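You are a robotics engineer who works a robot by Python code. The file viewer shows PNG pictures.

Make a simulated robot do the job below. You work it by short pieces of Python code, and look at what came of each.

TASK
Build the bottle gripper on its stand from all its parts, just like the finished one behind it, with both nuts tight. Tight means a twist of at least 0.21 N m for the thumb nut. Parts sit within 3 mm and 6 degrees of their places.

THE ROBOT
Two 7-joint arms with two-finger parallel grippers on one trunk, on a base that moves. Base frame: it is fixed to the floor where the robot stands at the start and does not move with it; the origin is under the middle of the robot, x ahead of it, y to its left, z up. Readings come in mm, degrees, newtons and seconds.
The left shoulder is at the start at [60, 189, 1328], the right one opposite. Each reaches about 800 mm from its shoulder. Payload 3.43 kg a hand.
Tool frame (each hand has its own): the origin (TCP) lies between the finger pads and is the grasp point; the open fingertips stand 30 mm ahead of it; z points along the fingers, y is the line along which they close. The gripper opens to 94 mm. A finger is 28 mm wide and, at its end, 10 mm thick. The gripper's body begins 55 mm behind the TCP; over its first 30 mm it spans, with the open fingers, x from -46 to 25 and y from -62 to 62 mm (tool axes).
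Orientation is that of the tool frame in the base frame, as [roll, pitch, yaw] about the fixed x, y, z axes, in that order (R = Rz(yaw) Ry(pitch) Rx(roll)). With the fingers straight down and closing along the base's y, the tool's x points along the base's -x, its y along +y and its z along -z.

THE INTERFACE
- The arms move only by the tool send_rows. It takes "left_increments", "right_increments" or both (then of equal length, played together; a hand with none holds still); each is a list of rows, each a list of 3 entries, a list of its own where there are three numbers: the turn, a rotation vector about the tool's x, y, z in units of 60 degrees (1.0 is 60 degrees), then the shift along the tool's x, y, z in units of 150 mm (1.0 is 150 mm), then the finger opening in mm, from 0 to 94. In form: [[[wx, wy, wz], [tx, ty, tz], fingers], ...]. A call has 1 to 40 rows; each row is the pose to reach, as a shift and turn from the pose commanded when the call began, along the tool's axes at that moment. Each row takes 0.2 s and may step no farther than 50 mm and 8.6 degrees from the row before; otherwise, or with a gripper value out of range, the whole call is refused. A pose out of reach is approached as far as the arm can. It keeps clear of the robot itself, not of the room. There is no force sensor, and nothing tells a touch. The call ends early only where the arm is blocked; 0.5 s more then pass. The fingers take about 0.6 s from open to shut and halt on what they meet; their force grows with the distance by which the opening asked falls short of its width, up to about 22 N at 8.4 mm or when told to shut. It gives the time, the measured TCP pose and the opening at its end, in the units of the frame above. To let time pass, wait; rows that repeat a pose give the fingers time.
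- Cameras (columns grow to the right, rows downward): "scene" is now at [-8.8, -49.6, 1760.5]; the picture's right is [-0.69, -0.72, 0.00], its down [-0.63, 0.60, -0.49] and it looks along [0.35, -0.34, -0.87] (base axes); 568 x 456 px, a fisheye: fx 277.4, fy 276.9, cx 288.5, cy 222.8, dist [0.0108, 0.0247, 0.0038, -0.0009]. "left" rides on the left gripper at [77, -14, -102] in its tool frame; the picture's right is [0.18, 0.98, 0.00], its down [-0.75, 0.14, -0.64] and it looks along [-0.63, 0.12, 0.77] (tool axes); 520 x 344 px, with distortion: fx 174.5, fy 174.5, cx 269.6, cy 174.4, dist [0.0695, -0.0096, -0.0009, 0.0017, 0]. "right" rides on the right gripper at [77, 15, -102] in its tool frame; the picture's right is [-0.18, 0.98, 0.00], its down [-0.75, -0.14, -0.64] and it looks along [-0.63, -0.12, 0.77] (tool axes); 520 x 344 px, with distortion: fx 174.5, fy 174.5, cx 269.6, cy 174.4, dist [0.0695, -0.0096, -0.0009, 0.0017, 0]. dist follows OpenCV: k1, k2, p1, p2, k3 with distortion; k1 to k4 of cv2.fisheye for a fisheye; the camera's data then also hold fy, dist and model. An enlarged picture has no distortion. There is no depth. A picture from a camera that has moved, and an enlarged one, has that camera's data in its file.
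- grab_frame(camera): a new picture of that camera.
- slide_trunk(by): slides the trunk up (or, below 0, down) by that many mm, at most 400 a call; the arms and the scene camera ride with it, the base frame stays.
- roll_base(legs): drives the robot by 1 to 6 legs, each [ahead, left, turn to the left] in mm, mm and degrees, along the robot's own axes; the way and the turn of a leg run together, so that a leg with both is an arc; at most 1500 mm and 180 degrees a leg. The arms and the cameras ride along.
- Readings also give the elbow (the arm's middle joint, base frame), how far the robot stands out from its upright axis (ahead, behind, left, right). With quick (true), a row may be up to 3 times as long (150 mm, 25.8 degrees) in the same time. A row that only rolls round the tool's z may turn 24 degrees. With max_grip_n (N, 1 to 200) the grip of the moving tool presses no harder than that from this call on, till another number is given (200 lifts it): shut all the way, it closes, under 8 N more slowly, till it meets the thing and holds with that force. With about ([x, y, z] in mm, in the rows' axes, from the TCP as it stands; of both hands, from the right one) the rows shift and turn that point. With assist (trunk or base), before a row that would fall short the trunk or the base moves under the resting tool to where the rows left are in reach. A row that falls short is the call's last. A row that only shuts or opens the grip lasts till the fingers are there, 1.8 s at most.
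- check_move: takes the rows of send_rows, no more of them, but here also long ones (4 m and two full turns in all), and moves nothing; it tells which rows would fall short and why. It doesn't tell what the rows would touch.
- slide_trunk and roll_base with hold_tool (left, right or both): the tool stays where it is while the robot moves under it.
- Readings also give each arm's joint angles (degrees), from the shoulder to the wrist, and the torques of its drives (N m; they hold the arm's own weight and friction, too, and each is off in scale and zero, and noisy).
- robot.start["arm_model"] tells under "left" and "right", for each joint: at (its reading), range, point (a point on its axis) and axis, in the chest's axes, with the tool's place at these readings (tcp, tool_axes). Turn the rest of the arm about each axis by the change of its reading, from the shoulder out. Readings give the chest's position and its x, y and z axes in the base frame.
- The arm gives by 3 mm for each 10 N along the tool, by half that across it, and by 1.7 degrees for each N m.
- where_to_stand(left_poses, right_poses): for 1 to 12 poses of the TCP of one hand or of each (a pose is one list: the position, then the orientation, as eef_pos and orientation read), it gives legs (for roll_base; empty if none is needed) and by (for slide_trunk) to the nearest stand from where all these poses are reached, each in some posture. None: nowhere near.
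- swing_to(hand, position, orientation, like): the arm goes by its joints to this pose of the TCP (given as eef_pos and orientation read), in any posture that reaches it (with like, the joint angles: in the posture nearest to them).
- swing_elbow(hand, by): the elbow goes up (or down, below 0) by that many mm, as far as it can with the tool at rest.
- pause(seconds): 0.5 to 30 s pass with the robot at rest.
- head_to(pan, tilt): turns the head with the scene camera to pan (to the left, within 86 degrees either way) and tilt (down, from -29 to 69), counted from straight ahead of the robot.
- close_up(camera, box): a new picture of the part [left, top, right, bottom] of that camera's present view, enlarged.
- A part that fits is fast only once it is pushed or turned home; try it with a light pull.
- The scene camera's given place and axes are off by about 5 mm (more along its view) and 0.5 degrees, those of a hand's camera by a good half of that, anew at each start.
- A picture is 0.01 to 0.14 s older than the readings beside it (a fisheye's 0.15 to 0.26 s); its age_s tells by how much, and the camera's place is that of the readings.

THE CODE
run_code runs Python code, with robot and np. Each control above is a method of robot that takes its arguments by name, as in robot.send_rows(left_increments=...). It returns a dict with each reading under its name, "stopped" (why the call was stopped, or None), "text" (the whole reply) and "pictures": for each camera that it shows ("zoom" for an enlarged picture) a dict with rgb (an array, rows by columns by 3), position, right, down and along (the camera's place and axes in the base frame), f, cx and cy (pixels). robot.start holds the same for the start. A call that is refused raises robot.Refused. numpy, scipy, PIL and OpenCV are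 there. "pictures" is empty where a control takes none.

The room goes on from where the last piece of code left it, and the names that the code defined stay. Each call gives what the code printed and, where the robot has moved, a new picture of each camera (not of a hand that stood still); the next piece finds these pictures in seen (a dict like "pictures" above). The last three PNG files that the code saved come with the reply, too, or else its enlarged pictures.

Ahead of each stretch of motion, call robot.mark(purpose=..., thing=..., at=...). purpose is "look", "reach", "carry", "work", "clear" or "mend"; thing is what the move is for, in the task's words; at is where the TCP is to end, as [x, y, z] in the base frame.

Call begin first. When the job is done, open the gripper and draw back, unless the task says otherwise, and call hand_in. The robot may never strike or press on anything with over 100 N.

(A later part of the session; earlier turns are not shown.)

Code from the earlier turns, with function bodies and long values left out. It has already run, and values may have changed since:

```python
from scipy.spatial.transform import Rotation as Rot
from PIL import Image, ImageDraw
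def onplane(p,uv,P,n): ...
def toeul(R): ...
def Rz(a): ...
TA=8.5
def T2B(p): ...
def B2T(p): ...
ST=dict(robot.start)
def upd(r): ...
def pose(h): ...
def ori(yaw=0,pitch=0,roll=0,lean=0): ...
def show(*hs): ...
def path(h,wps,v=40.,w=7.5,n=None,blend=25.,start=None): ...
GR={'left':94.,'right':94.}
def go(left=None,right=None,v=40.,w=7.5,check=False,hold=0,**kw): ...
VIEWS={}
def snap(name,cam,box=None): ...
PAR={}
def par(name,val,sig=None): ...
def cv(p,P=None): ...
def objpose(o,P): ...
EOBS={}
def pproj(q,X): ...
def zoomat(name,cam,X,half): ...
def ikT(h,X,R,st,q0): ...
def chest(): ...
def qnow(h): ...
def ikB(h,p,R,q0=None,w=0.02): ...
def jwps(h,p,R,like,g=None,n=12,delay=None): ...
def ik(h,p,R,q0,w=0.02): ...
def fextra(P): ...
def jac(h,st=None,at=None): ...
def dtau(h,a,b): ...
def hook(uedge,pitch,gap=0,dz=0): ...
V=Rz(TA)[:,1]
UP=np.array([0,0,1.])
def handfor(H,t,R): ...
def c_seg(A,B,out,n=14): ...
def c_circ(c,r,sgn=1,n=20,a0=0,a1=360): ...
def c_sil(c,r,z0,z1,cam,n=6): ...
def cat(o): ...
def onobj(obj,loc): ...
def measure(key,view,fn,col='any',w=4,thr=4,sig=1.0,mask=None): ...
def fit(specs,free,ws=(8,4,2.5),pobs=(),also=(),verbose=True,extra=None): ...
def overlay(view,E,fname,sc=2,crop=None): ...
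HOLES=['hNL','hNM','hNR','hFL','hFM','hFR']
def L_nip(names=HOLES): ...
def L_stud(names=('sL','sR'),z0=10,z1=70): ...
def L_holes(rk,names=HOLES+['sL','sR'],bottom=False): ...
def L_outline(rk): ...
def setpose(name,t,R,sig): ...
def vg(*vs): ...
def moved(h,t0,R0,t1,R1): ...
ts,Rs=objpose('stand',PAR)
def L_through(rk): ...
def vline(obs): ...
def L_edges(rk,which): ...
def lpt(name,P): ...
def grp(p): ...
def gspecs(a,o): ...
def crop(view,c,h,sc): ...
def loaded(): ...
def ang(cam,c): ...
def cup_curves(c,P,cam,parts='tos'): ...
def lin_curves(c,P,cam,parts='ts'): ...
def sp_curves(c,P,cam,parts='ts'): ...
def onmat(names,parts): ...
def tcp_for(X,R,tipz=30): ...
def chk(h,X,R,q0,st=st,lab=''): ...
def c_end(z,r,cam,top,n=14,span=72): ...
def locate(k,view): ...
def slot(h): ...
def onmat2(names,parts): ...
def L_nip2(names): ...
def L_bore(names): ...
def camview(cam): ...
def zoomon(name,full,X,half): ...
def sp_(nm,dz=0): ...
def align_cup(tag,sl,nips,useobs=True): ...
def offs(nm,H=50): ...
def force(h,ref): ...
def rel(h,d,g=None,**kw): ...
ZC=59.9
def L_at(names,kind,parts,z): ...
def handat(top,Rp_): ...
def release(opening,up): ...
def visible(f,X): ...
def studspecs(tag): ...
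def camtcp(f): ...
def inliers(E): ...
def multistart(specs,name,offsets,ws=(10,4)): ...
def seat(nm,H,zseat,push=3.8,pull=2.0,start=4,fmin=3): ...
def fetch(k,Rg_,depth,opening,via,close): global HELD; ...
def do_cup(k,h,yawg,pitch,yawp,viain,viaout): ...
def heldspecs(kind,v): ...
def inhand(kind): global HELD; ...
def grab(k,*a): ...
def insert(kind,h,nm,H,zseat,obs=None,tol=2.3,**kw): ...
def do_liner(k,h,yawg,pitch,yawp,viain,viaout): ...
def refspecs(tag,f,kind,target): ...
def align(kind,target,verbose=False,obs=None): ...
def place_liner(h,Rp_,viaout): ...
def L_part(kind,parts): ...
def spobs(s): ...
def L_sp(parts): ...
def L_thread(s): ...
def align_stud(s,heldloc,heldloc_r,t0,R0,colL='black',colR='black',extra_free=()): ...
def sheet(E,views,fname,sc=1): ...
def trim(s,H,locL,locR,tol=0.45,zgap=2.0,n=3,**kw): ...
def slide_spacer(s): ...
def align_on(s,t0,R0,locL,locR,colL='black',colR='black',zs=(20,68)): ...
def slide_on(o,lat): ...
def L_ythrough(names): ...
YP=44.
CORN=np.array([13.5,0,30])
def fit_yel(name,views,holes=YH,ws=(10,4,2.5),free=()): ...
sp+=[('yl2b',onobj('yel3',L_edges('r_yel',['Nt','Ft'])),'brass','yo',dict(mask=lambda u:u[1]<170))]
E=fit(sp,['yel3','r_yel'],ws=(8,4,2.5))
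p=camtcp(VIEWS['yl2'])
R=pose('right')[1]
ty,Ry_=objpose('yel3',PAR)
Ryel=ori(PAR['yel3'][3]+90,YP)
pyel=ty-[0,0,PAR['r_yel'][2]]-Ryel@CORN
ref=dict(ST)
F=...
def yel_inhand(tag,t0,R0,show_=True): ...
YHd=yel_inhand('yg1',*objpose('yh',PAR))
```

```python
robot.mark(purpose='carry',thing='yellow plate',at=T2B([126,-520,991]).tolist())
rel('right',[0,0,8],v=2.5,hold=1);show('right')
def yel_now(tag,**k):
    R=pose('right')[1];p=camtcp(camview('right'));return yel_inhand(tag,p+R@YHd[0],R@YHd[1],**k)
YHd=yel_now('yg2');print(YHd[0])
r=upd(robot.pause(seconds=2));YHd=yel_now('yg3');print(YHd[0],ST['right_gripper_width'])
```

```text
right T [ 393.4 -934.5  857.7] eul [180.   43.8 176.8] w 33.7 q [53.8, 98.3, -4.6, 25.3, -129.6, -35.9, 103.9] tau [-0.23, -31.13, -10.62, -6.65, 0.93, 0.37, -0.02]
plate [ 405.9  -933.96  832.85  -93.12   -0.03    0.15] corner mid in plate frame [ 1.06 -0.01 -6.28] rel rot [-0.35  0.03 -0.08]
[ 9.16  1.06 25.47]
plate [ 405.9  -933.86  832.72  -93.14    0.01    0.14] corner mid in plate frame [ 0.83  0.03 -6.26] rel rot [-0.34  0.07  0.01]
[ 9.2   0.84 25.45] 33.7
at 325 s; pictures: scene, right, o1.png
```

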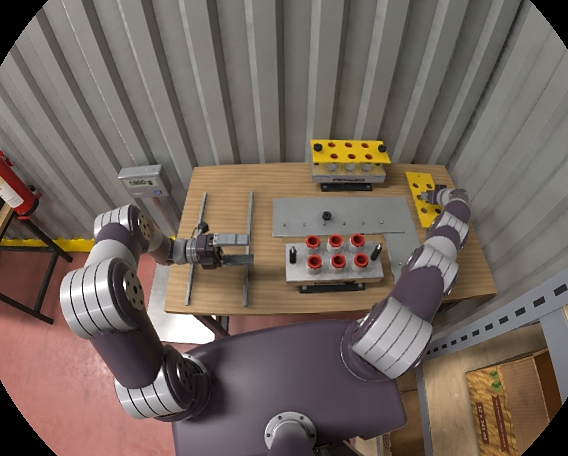

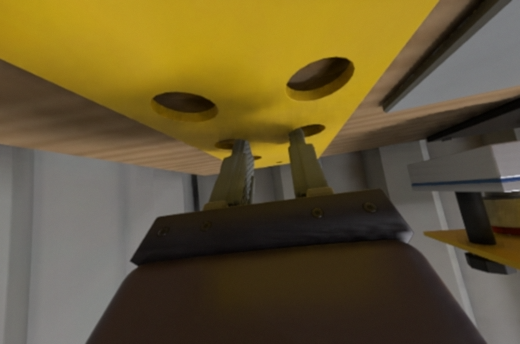

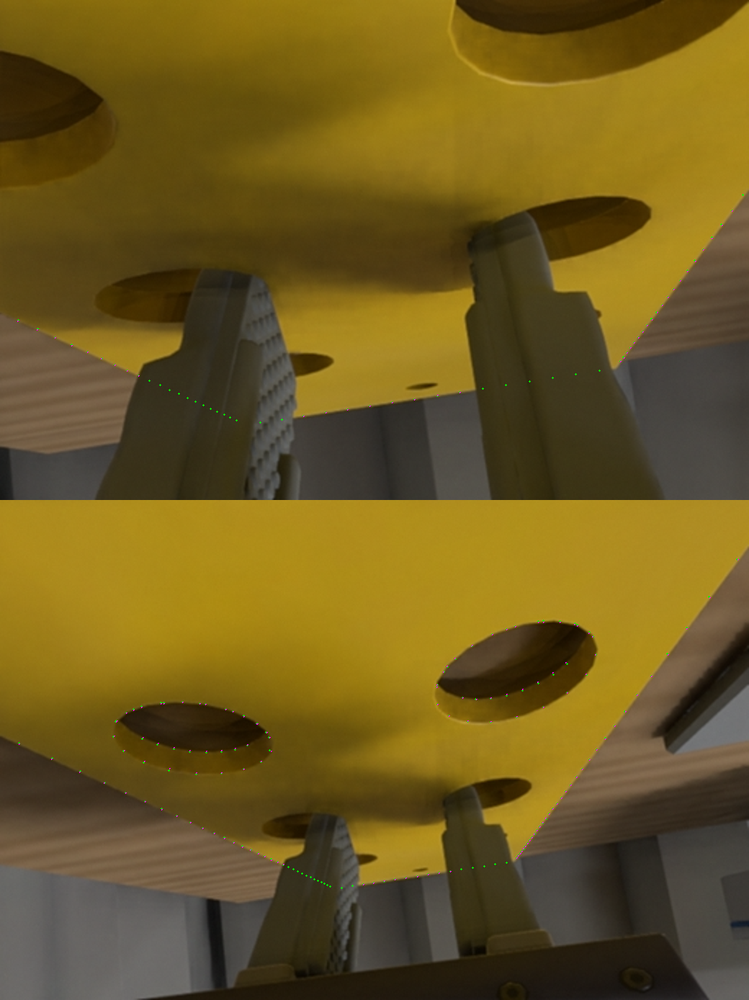

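```python
def hy(X,yaw): return handfor(YHd,T2B(X),Rz(TA+yaw))+(25,)
pt,Rt=handfor(YHd,ts+[0,0,91.9+5.4+5.5],Rs)
wy=[hy([398,-928,870],-93),hy([345,-885,960],-91),hy([285,-810,1005],-75),hy([210,-680,1012],-42),hy([145,-560,1008],-10),(pt+8*UP-10*V,Rt,25),(pt,Rt,25)]
ab=path('right',wy,v=22,w=3.5);print(len(ab))
gx,gy=np.meshgrid(np.linspace(-59.4,59.4,7),np.linspace(-137.4,137.4,15));G_=np.c_[gx.ravel(),gy.ravel(),-5.4+0*gx.ravel()]
def boxd(P,lo,hi): return np.linalg.norm(np.maximum(0,np.maximum(np.array(lo)-P,P-np.array(hi))),axis=1).min()
dm=[];ds_=[]
for p_,R_,g in ab:
    P_=B2T(G_@(R_@YHd[1]).T+p_+R_@YHd[0]);dm.append(boxd(P_,[455,-755,0],[580,-472,992]));ds_.append(boxd(P_,[64,-650,0],[187,-371,981.2]))
print(np.round(dm),np.round(ds_))
rr=go(right=wy,v=22,w=3.5,check=True)
```

```text
35
[121. 117. 110. 102.  93.  85.  76.  58.  34.  19.  30.  41.  45.  46.  45.  52.  61.  71.  81.  92. 103. 114. 125. 137. 149. 162. 175. 188. 202.
 218. 235. 251. 264. 270. 270.] [230. 226. 217. 206. 196. 187. 178. 169. 160. 149. 137. 123. 111.  98.  84.  70.  55.  42.  31.  25.  25.  25.  25.  24.  24.  23.  23.  23.  22.
  22.  21.  18.  15.  10.   5.]
35 every row is in reach
at 325 s; pictures: scene
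```

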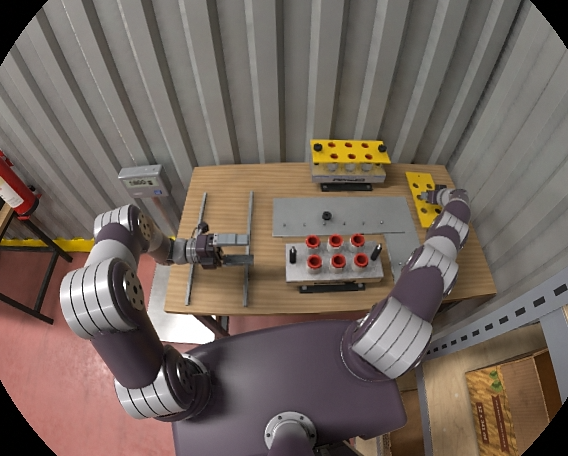

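```python
wy[1]=hy([345,-885,970],-91);wy[2]=hy([285,-808,1010],-75)
r=go(right=wy,v=22,w=3.5,hold=1);show()
YHd=yel_now('yg4')
zoomat('ya_s','scene',[126,-511,985],58);zoomat('ya_l','left',[126,-450,980],50);zoomat('ya_r','right',[126,-393,975],60);
import shutil
W_=Image.new('RGB',(1088,694));W_.paste(Image.fromarray(VIEWS['ya_s']['rgb']),(0,0));W_.paste(Image.fromarray(VIEWS['ya_l']['rgb']),(568,0));W_.paste(Image.fromarray(VIEWS['ya_r']['rgb']),(568,347));W_.save('o2.png')
```

```text
left T [ 116.1 -255.3  988.8] eul [89.9 -0.1 -0.1] w 92.9 q [8.3, 37.4, 62.0, 64.1, -107.5, -95.3, -74.5] tau [1.96, -10.78, -8.18, -3.32, 0.14, -1.36, -0.06]
right T [ 126.7 -521.7 1018. ] eul [179.9  43.9 -90.6] w 33.7 q [34.5, 10.0, 41.4, 105.5, -130.6, -56.5, 25.4] tau [-0.65, -14.66, -6.41, -2.18, 0.67, -1.1, -0.13]
plate [ 126.34 -508.53  991.51   -0.64    0.09    0.21] corner mid in plate frame [ 0.58  0.1  -6.21] rel rot [-0.31 -0.02  0.11]
at 333 s; pictures: scene, right, o1.png, o2.png
```

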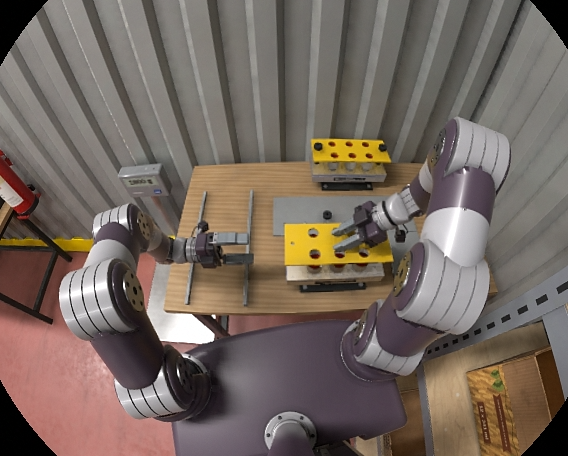

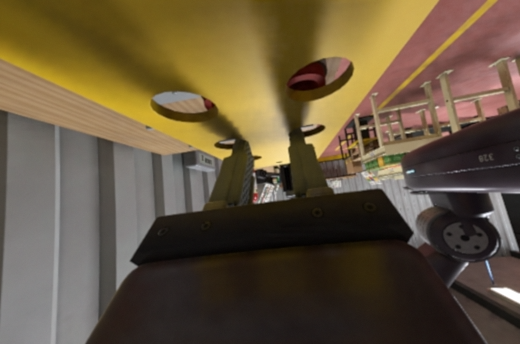

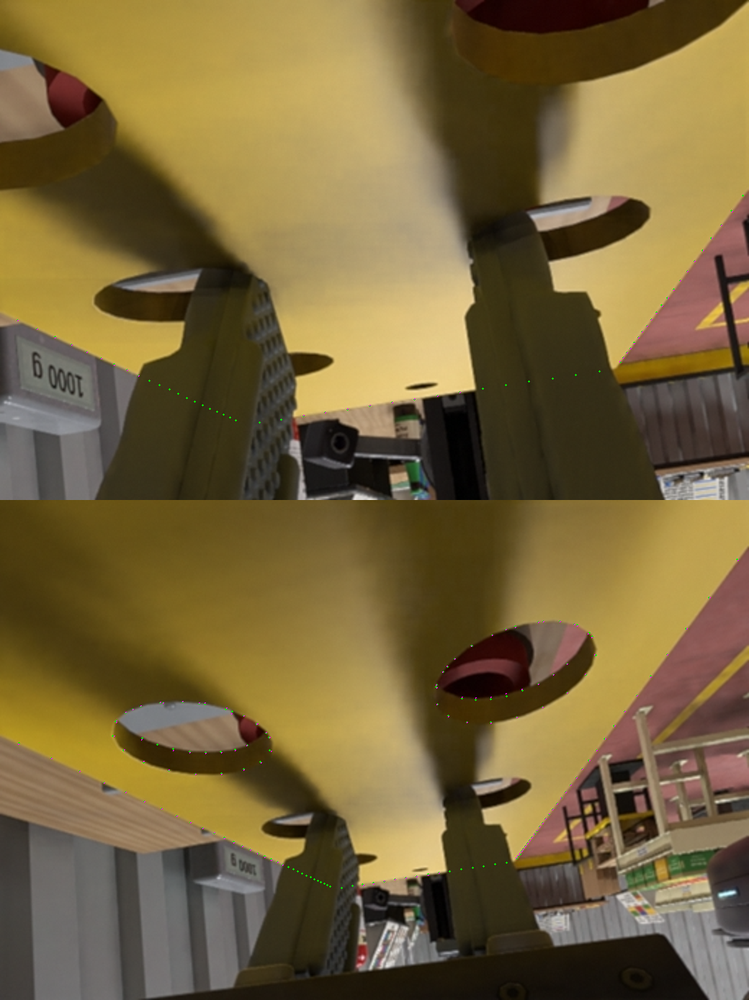

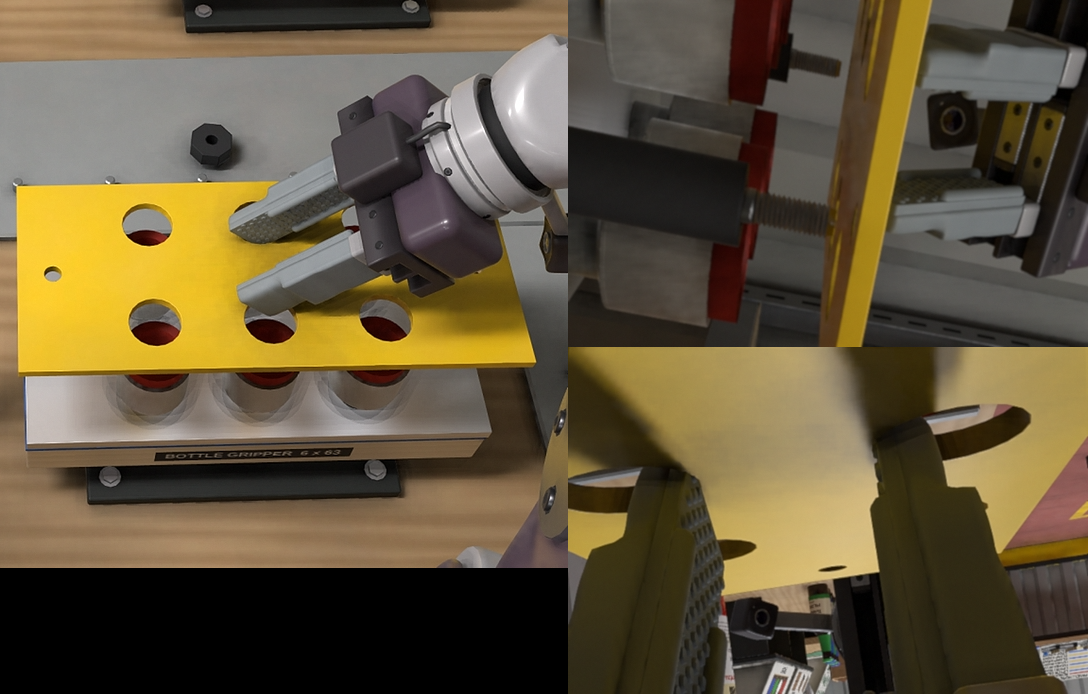

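```python
par('greyF',[124.5,-510.5,900.3,-0.5],[2,2,.3,.7])
E=fit([('Z_s',onobj('stand',L_nip2(HOLES)),'brass','n'),('Z_s',onobj('stand',L_bore(HOLES)),'brass','b'),('Z_s',onobj('stand',L_stud(['sL','sR'],15,68)),'any','st'),
       ('Z_s',onobj('greyF',L_edges('r_grey',['Nt','Ft','Lt','Rt'])),'any','g')],['greyF']+vg('Z_s'),ws=(5,3,2))
def L_thr2(P,cam): return cat([c_sil(lpt(s,P),3.85,74,87,cam,8) for s in('sL','sR')])
def L_tips(P,cam): return cat([tuple(a+(lpt(s,P) if i==0 else 0) for i,a in enumerate(c_end(P['hts'][1],3.0,cam-lpt(s,P),True,6,60))) for s in('sR',)])
def align_yel(tag,t0,R0,hi=87,new=True):
    vs,vl,vl2=tag+'_s',tag+'_l',tag+'_l2'
    if new: zoomat(vs,'scene',[126,-511,B2T(t0)[2]-6],58);zoomat(vl,'left',[126,-450,B2T(t0)[2]-10],50)
    zoomat(vl2,'left',[126,-385,B2T(t0)[2]-3],75)
    setpose('yh',t0,R0,[2,2,2,.7,.4,.4]);gs,gl=vg(vs)[0],vg(vl)[0]
    A=[(vs,onobj('greyF',L_edges('r_grey',['Nt','Lt','Rt'])),'any','g',dict(mask=lambda u:u[1]>pproj(cv(vs),(t0+R0@[-62,0,-6])[None])[0,1]+12)),(vs,onobj('stand',L_at(['hNL','hNM','hNR'],'c','b',ZC)),'any','c',dict(thr=2,sig=1.5))]
    B=[(vl,onobj('stand',lambda P,cam:cat([c_sil(lpt(s,P),3.85,74,hi,cam,8) for s in('sL','sR')])),'any','th',dict(thr=1)),(vl,onobj('stand',L_at(['hNL','hFL'],'c','tS',ZC)),'any','c',dict(thr=2,sig=2))]
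    if hi>85: B.append((vl,onobj('stand',L_tips),'any','tip',dict(thr=1)))
    n1=multistart(A,gs,[(0,0,0),(1.5,0,0),(-1.5,0,0)],ws=(5,3));n2=multistart(B,gl,[(a,b,0) for a in(0,-1.5) for b in(0,1.5,-1.5)],ws=(5,3))
    C=[(vs,onobj('yh',L_edges('r_yel',['Nb','Ft','Lt','Rt'])),'brass','o',dict(thr=6)),(vs,onobj('yh',L_ythrough(['hNL','hFL','hNR','sL'])),'brass','h',dict(thr=6)),
       (vl2,onobj('yh',L_outline('r_yel')),'brass','o',dict(thr=3)),(vl2,onobj('yh',lambda P,cam:cat([c_seg((s*P['dim'][1],P['dim'][2],-P['r_yel'][2]),(s*P['dim'][1],P['dim'][2],0),(s,0,0),4) for s in(1,-1)])),'brass','v',dict(thr=3))]
    n3=multistart(C,'yh',[(0,0,0),(0,2,0),(0,-2,0)],ws=(8,4))
    E=fit(A+B+C,['yh',gs,gl],ws=(4,2.5),verbose=False);t,Rh=objpose('yh',PAR)
    o=[B2T(t+Rh@lpt('y'+s,PAR))-B2T(sp_('t'+s[1])) for s in('sL','sR')]
    print('yh',PAR['yh'],n1,n2,n3,PAR[gs],PAR[gl]);print(' hole offsets',o)
    overlay(vs,E,'o1.png',2);sheet(E,[vl,vl2],'o2.png',2)
    for k in [k for k in EOBS if k[0].startswith(tag)]: del EOBS[k]
    return o
p,R=pose('right');o=align_yel('ya',p+R@YHd[0],R@YHd[1],new=False)
```

```text
greyF [ 124.68 -510.56  900.72   -0.49] +- [0.19 0.17 0.28 0.09]
rms [] [('Z_s', 59, 0.33), ('Z_s', 72, 0.51), ('Z_s', 45, 0.26), ('Z_s', 112, 0.35)]
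yh [ 126.21 -507.69  992.15   -0.87   -0.33    0.09] 74 32 163 [ 0.47  0.18  2.09  0.03 -0.04  0.01] [-0.4   0.62  0.21 -0.02 -0.   -0.07]
 hole offsets [array([1.27, 2.8 , 5.71]), array([-0.28,  2.82,  5.34])]
at 333 s; pictures: o1.png, o2.png
```

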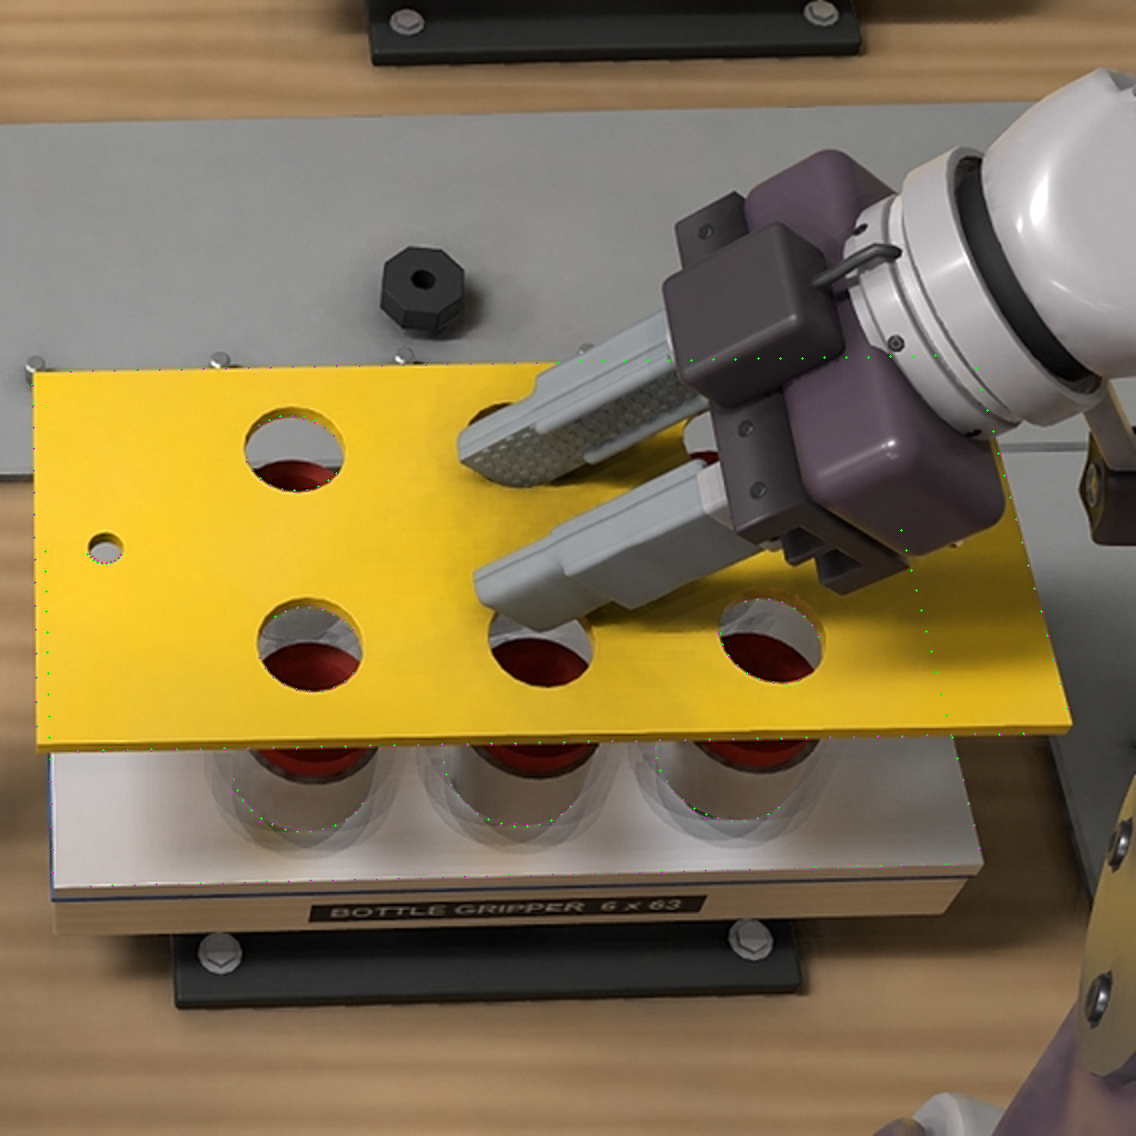

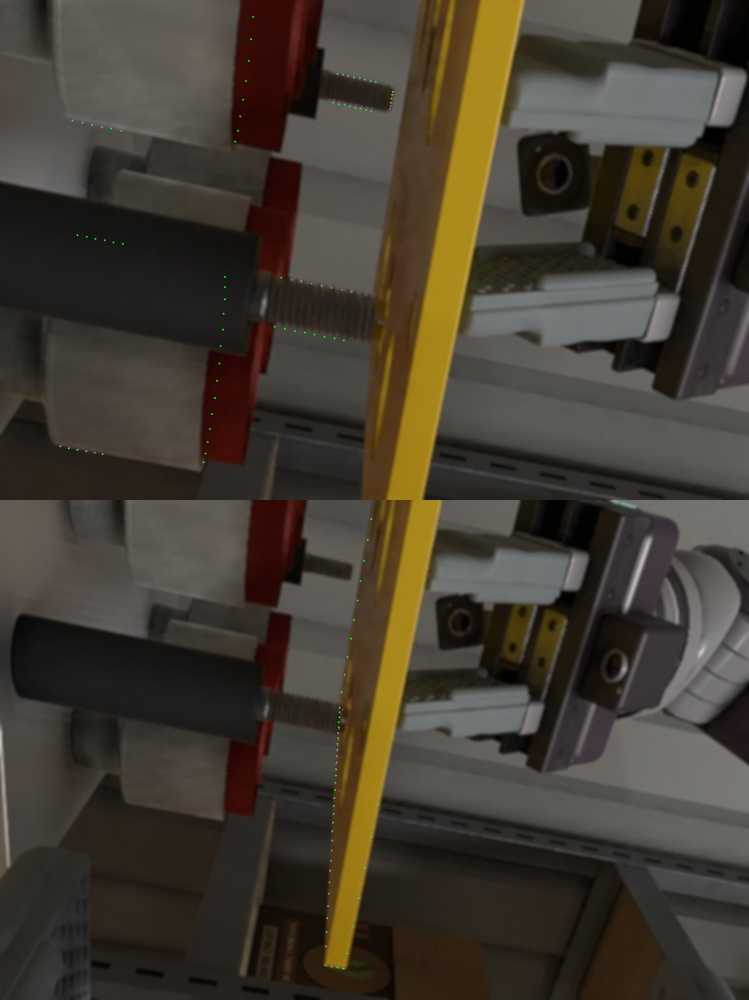

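```python
t,Rh=objpose('yh',PAR);tt=ts+[0,0,91.9+5.4+2.0]+0.4*V
p1,R1=moved('right',t,Rh,tt,Rs);go(right=[(p1,R1,25)],v=2,hold=2);show('right')
o=align_yel('yb',tt,Rs)
```

```text
right T [ 125.8 -522.9 1012.8] eul [179.9  43.9 -90.6] w 33.7 q [34.8, 10.6, 41.6, 105.2, -130.6, -56.2, 24.9] tau [-0.31, -14.43, -6.66, -2.35, 0.57, -1.17, -0.09]
yh [ 126.66 -510.68  987.89   -0.46   -0.27    0.26] 74 29 149 [ 0.25  0.11  2.1   0.02 -0.03 -0.03] [-0.24  0.39  0.41 -0.01 -0.07 -0.08]
 hole offsets [array([ 0.87, -0.16,  1.8 ]), array([ 1.01, -0.16,  0.73])]
at 335 s; pictures: scene, right, o1.png, o2.png
```

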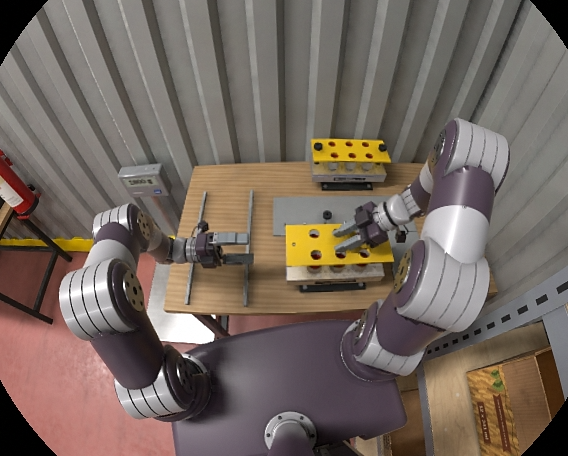

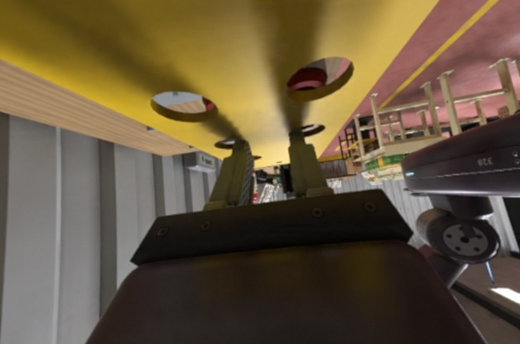

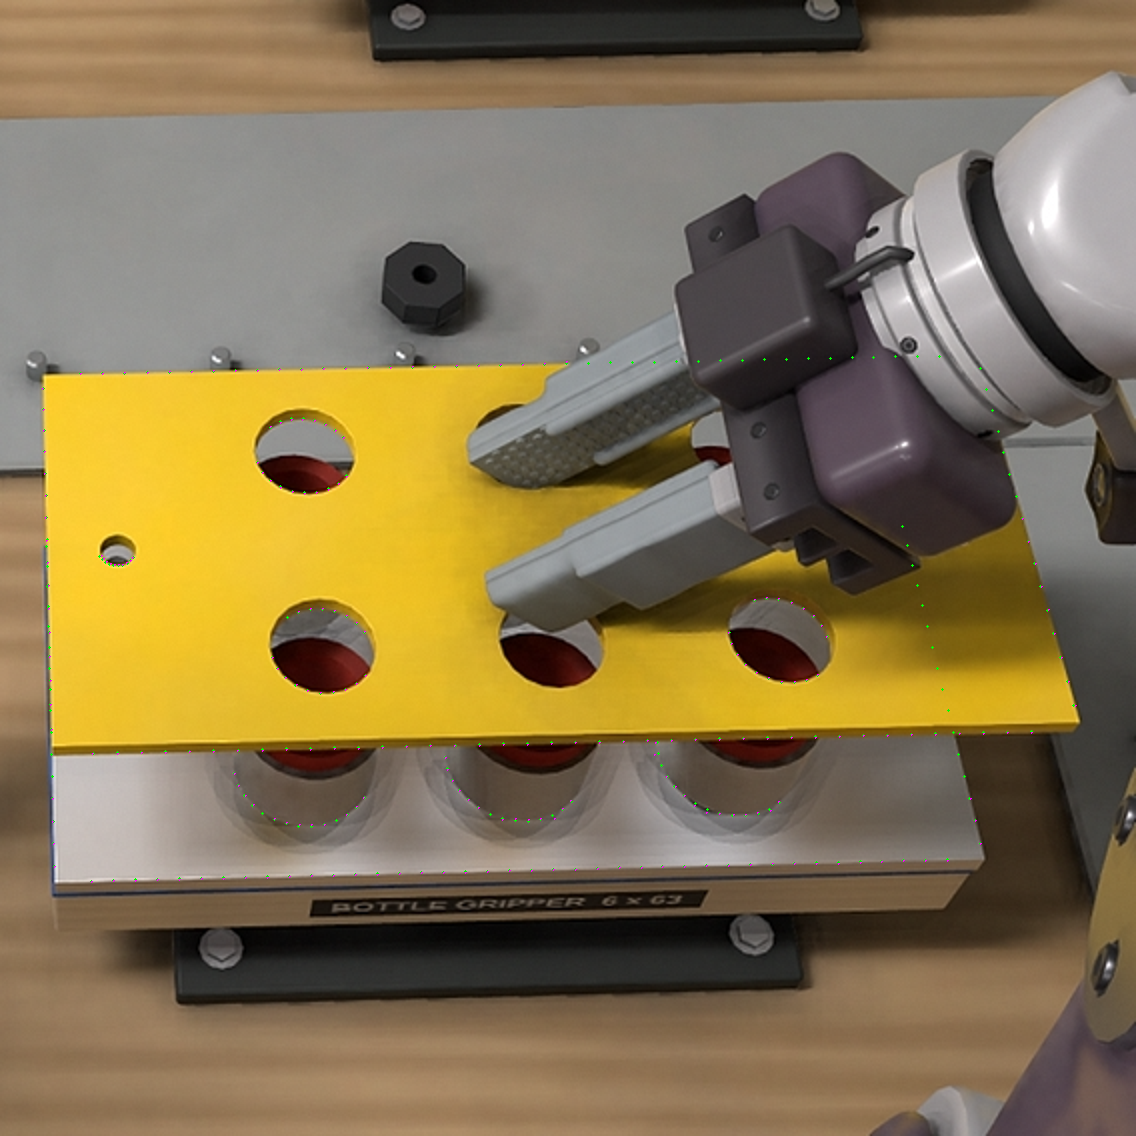

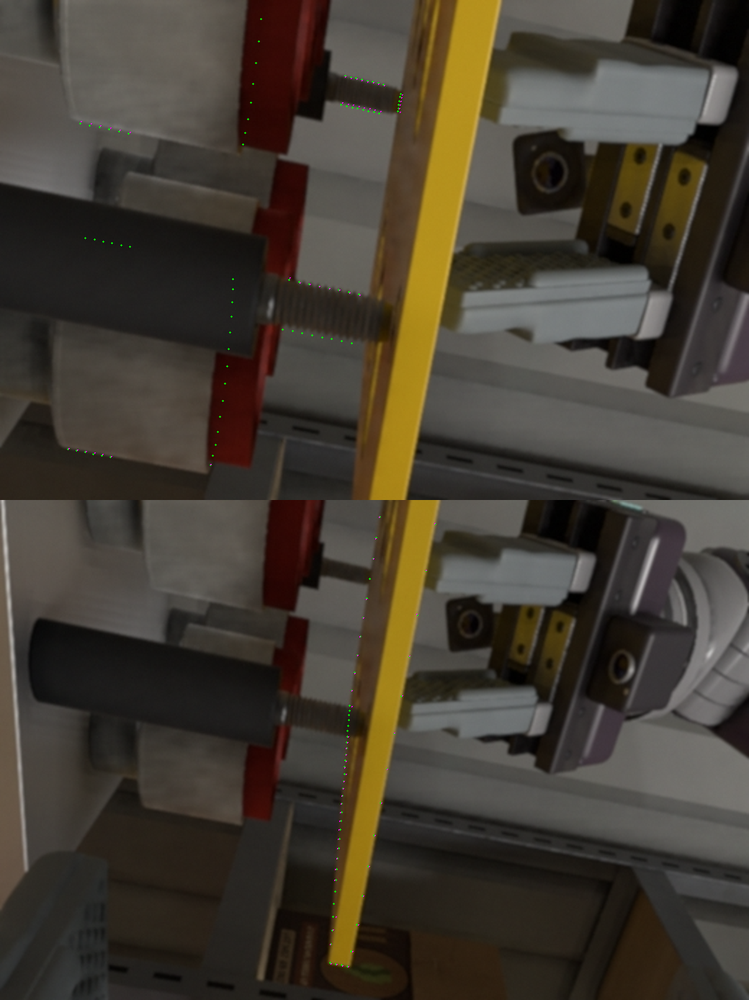

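```python
ref=dict(ST);t,Rh=objpose('yh',PAR)
rel('right',[[-0.7,0,-0.5],[-0.7,0,-5]],v=1.6,hold=1);print(force('right',ref));Y2=yel_now('yg5',show_=False)
da=np.degrees(Rot.from_matrix(Y2[1].T@YHd[1]).magnitude());print(da,Y2[0]-YHd[0])
if da<0.6 and np.linalg.norm(Y2[0]-YHd[0])<1.5:
    rel('right',[0,0,-11],v=3,hold=1);print(force('right',ref));show('right')
    o=align_yel('yc',t+Rz(TA)@[-0.8,0,-16],Rs,hi=76)
```

```text
[ 0.01 -0.16  0.27]
plate [ 125.25 -511.07  983.63   -0.52    0.08    0.17] corner mid in plate frame [ 0.79 -0.04 -6.61] rel rot [-0.47 -0.01 -0.01]
0.20340141546754345 [-0.36  0.21 -0.21]
[ 0.63  0.46 -0.21]
right T [ 126.2 -521.8  995.9] eul [179.9  43.9 -90.6] w 33.7 q [34.9, 12.9, 43.2, 103.9, -129.3, -54.6, 22.5] tau [-0.42, -14.94, -6.62, -1.97, 0.46, -1.14, -0.06]
yh [ 125.75 -510.75  973.1    -0.53   -0.27    0.21] 69 20 176 [ 0.12 -0.13  1.22  0.04 -0.03 -0.02] [ 0.57  1.01  0.67 -0.05  0.05  0.05]
 hole offsets [array([  0.1 ,  -0.24, -13.1 ]), array([ -0.03,  -0.23, -13.94])]
at 337 s; pictures: scene, right, o1.png, o2.png
```

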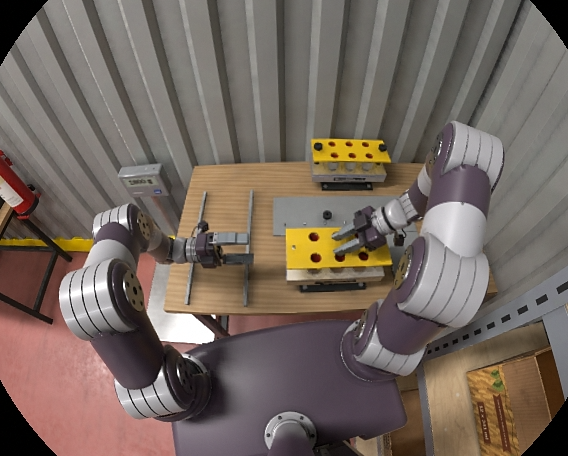

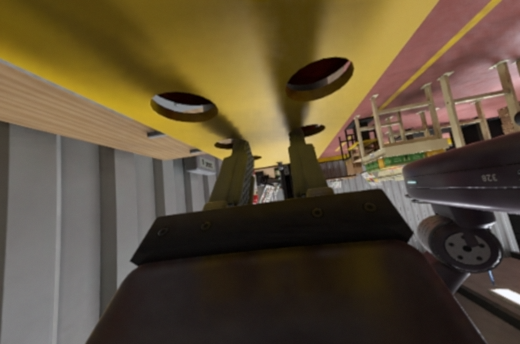

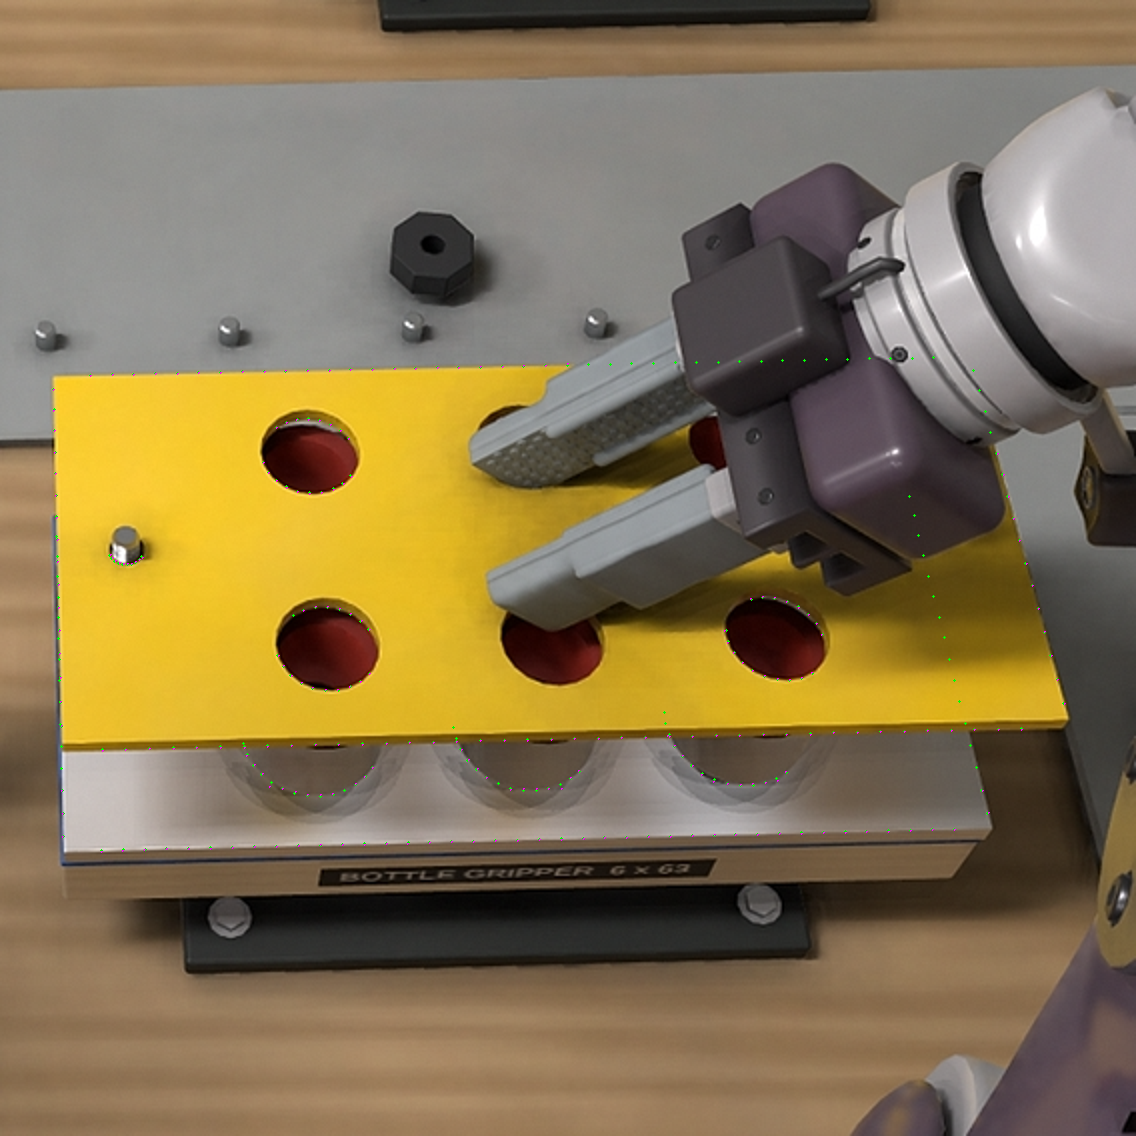

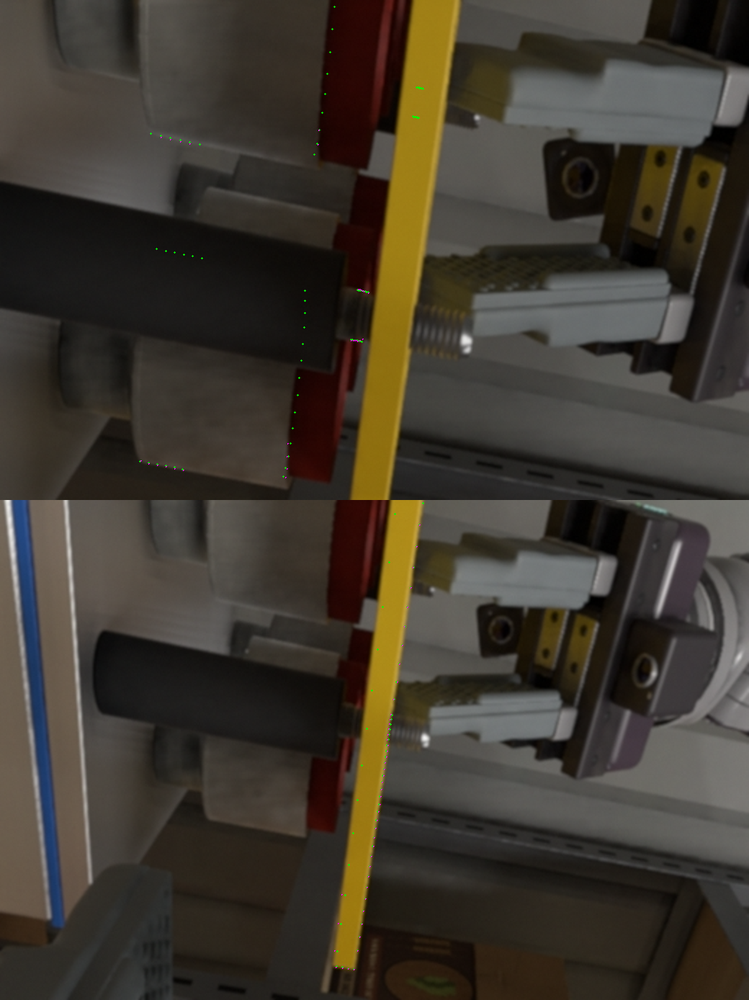

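```python
show('left','right')
print(GR)
print([k for k in ST.keys()])
```

```text
left T [ 116.1 -255.2  988.8] eul [89.9 -0.1 -0.1] w 92.9 q [8.3, 37.4, 62.0, 64.1, -107.5, -95.3, -74.5] tau [1.91, -10.66, -8.22, -3.49, 0.16, -1.39, -0.07]
right T [ 126.2 -521.8  995.9] eul [179.9  43.9 -90.6] w 33.7 q [34.9, 12.9, 43.2, 103.9, -129.3, -54.6, 22.5] tau [-0.42, -14.94, -6.62, -1.97, 0.46, -1.14, -0.06]
{'left': np.float64(93.0), 'right': np.float64(25.0)}
['stopped', 'text', 't', 'left_eef_pos', 'left_orientation', 'left_gripper_width', 'left_joint angles', 'left_joint torques', 'left_elbow', 'right_eef_pos', 'right_orientation', 'right_gripper_width', 'right_joint angles', 'right_joint torques', 'right_elbow', 'trunk travel left (down, up)', 'robot x, y, heading', 'stands out', 'chest position', 'chest axes', 'head pan, tilt', 'pictures', 'arm_model', "left joints allow a turn about the tool's z of", "right joints allow a turn about the tool's z of", 'right hand out of reach, approached as far as the arm can']
at 337 s; pictures: none, as the robot has not moved
```

```python
snap('a_s','scene');snap('a_l','left');snap('a_r','right')
zoomat('a_sz','scene',[126,-510,965],70)
zoomat('a_lz','left',[126,-420,965],90)
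ims=[Image.fromarray(VIEWS[k]['rgb']) for k in ['a_sz','a_lz']]
for i,im in enumerate(ims): im.save(f'p{i}.png');print(im.size)
Image.fromarray(VIEWS['a_r']['rgb']).resize((1040,688)).save('p2.png')
```

```text
(568, 568)
(520, 347)
at 337 s; pictures: p0.png, p1.png, p2.png
```

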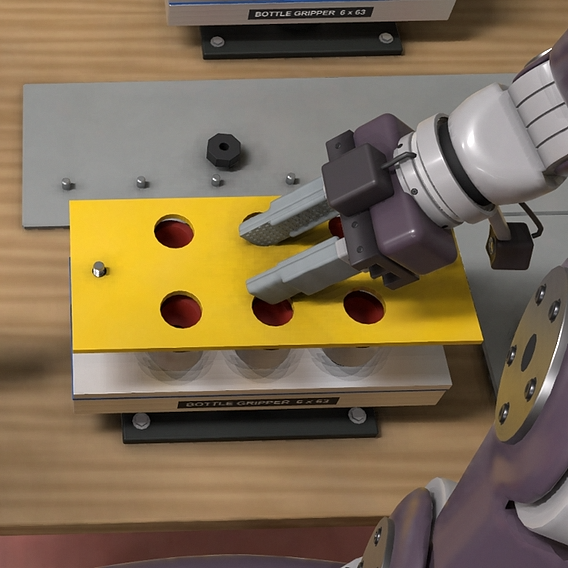

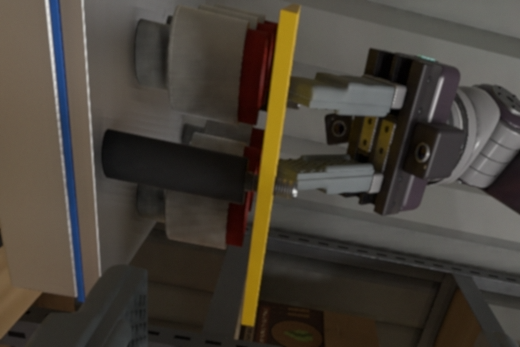

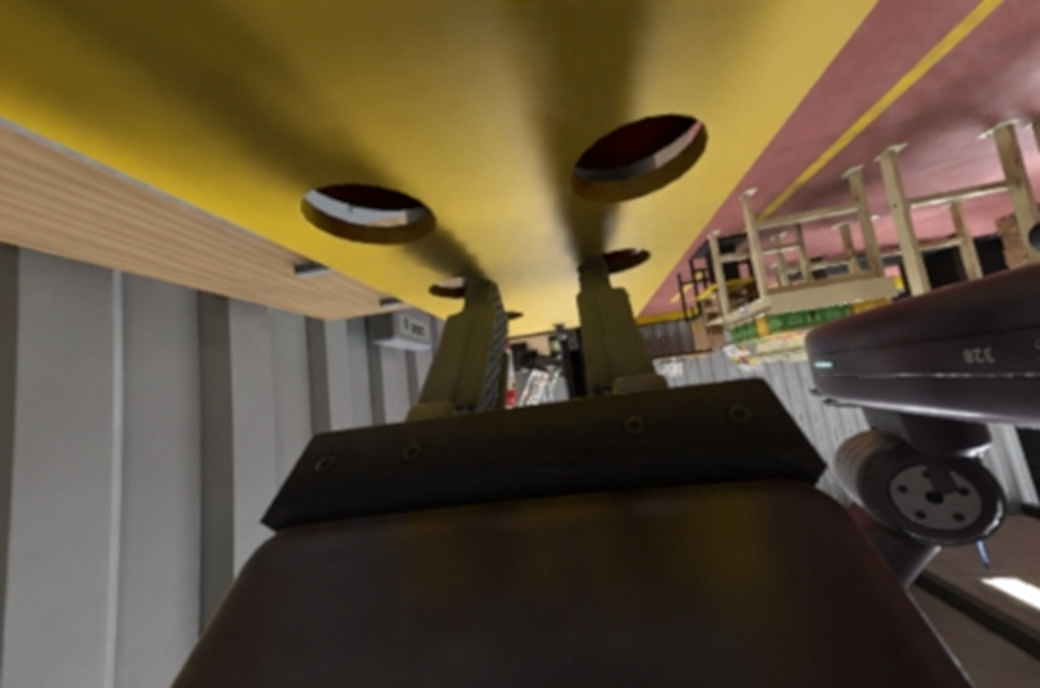

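```python
ref=dict(ST);p,R=pose('right')
robot.mark(purpose='carry',thing='yellow plate',at=(p-7.5*UP).round(1).tolist())
r=rel('right',[0,0,-7.5],v=2.0,hold=1)
show('right');print('F',force('right',ref).round(1))
zoomat('b_sz','scene',[126,-510,965],70)
zoomat('b_lz','left',[126,-420,960],60)
for i,k in enumerate(['b_sz','b_lz']):
    im=Image.fromarray(VIEWS[k]['rgb']);im=im.resize((int(im.width*1.8),int(im.height*1.8)),Image.LANCZOS);im.save(f'p{i}.png')
```

```text
right T [ 125.4 -523.3  991.2] eul [-180.    44.   -90.4] w 33.7 q [35.1, 13.7, 43.7, 103.5, -128.7, -54.0, 21.4] tau [0.1, -13.41, -5.61, -1.35, 0.12, -0.72, -0.08]
F [1.1 0.1 3.5]
at 339 s; pictures: scene, right, p0.png, p1.png
```

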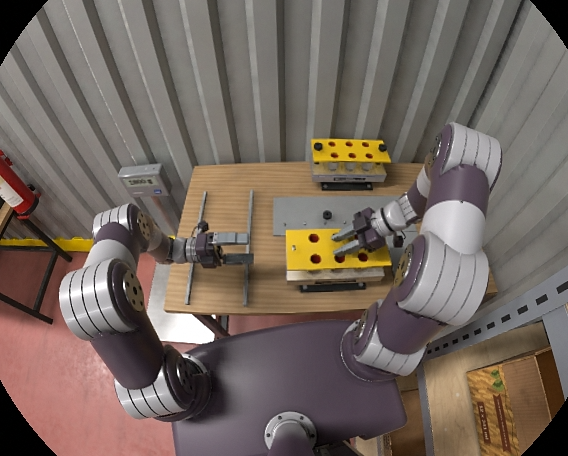

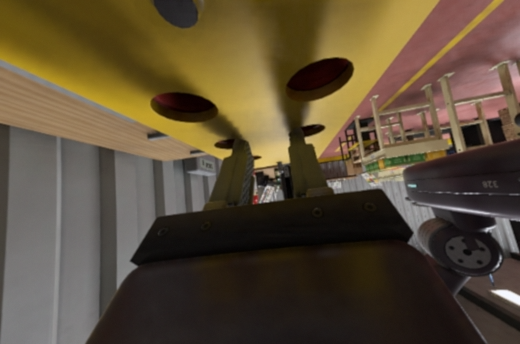

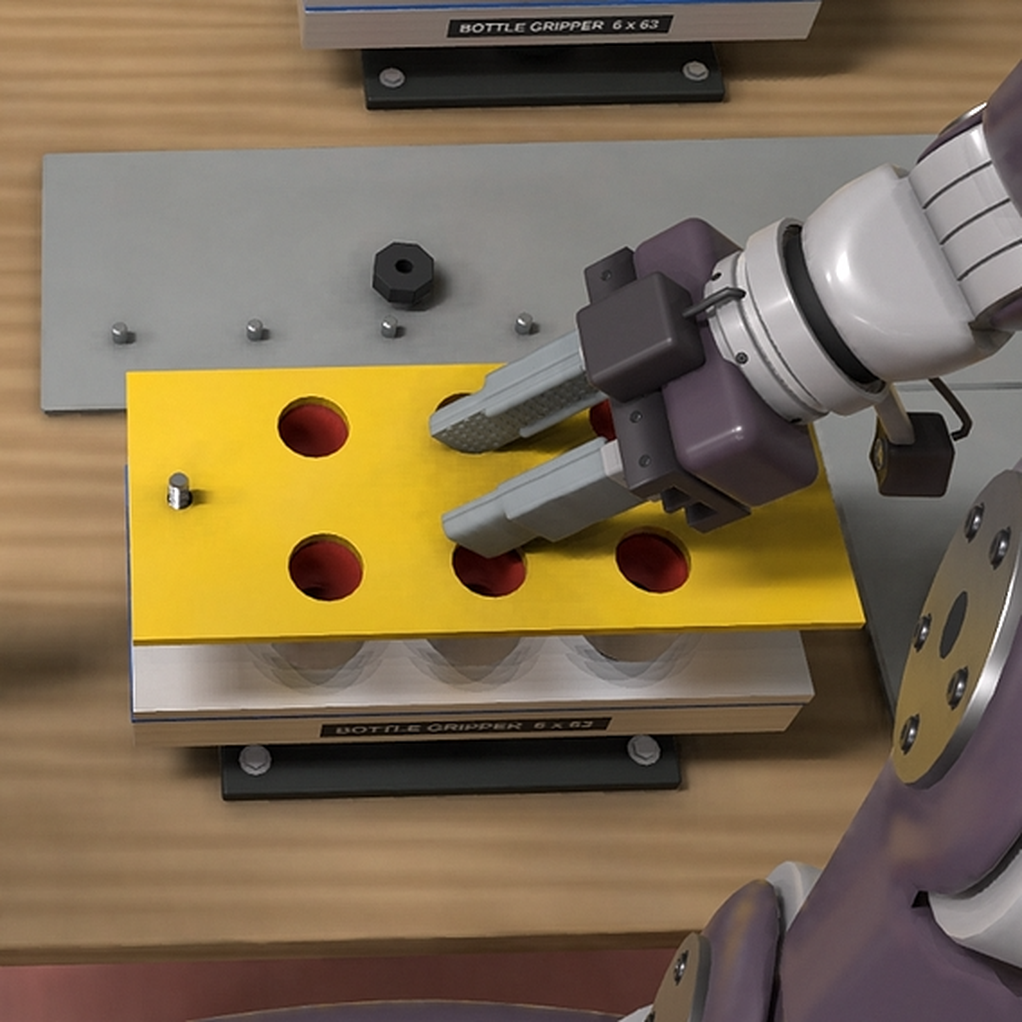

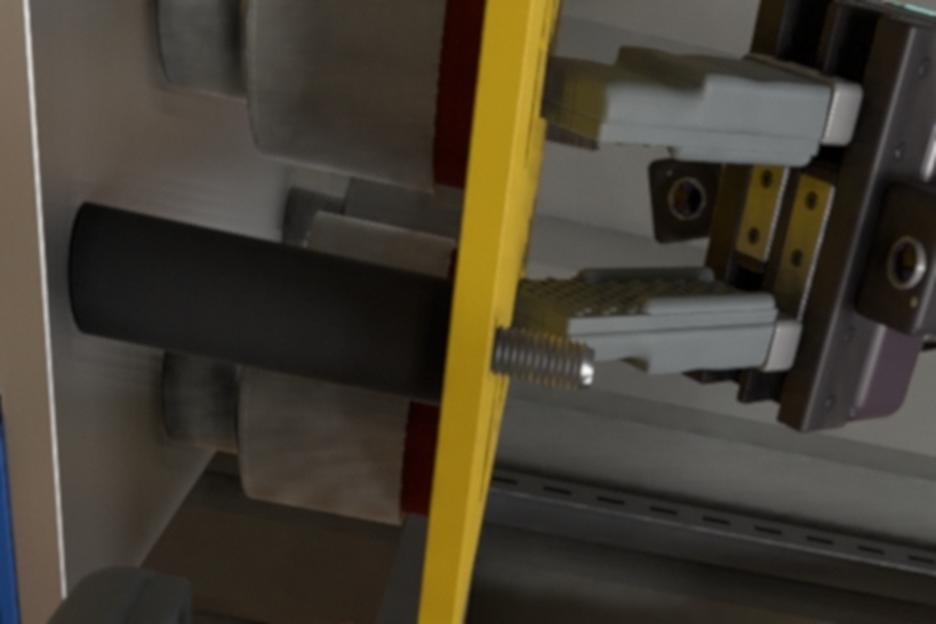

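```python
p,R=pose('right');t0,R0=objpose('yh',PAR)
print(B2T(t0))
t1=t0.copy();t1[2]=965
o=align_yel('ys',t1,R0,hi=87)
t,Rh=objpose('yh',PAR);print(B2T(t),toeul(Rz(-TA)@Rh))
snap('b_r','right',[120,0,280,106]);Image.fromarray(VIEWS['b_r']['rgb']).save('p2.png')
```

```text
[ 125.75 -510.75  973.1 ]
yh [ 126.16 -510.96  965.73   -0.65   -0.15   -0.14] 62 22 147 [ 0.07 -0.24  1.74  0.01 -0.01 -0.02] [ 0.07  0.03  0.72 -0.08 -0.13 -0.02]
 hole offsets [array([  0.74,  -0.49, -21.18]), array([  0.12,  -0.48, -20.6 ])]
[ 126.16 -510.96  965.73] [-0.14 -0.15 -0.65]
at 339 s; pictures: o1.png, o2.png, p2.png
```

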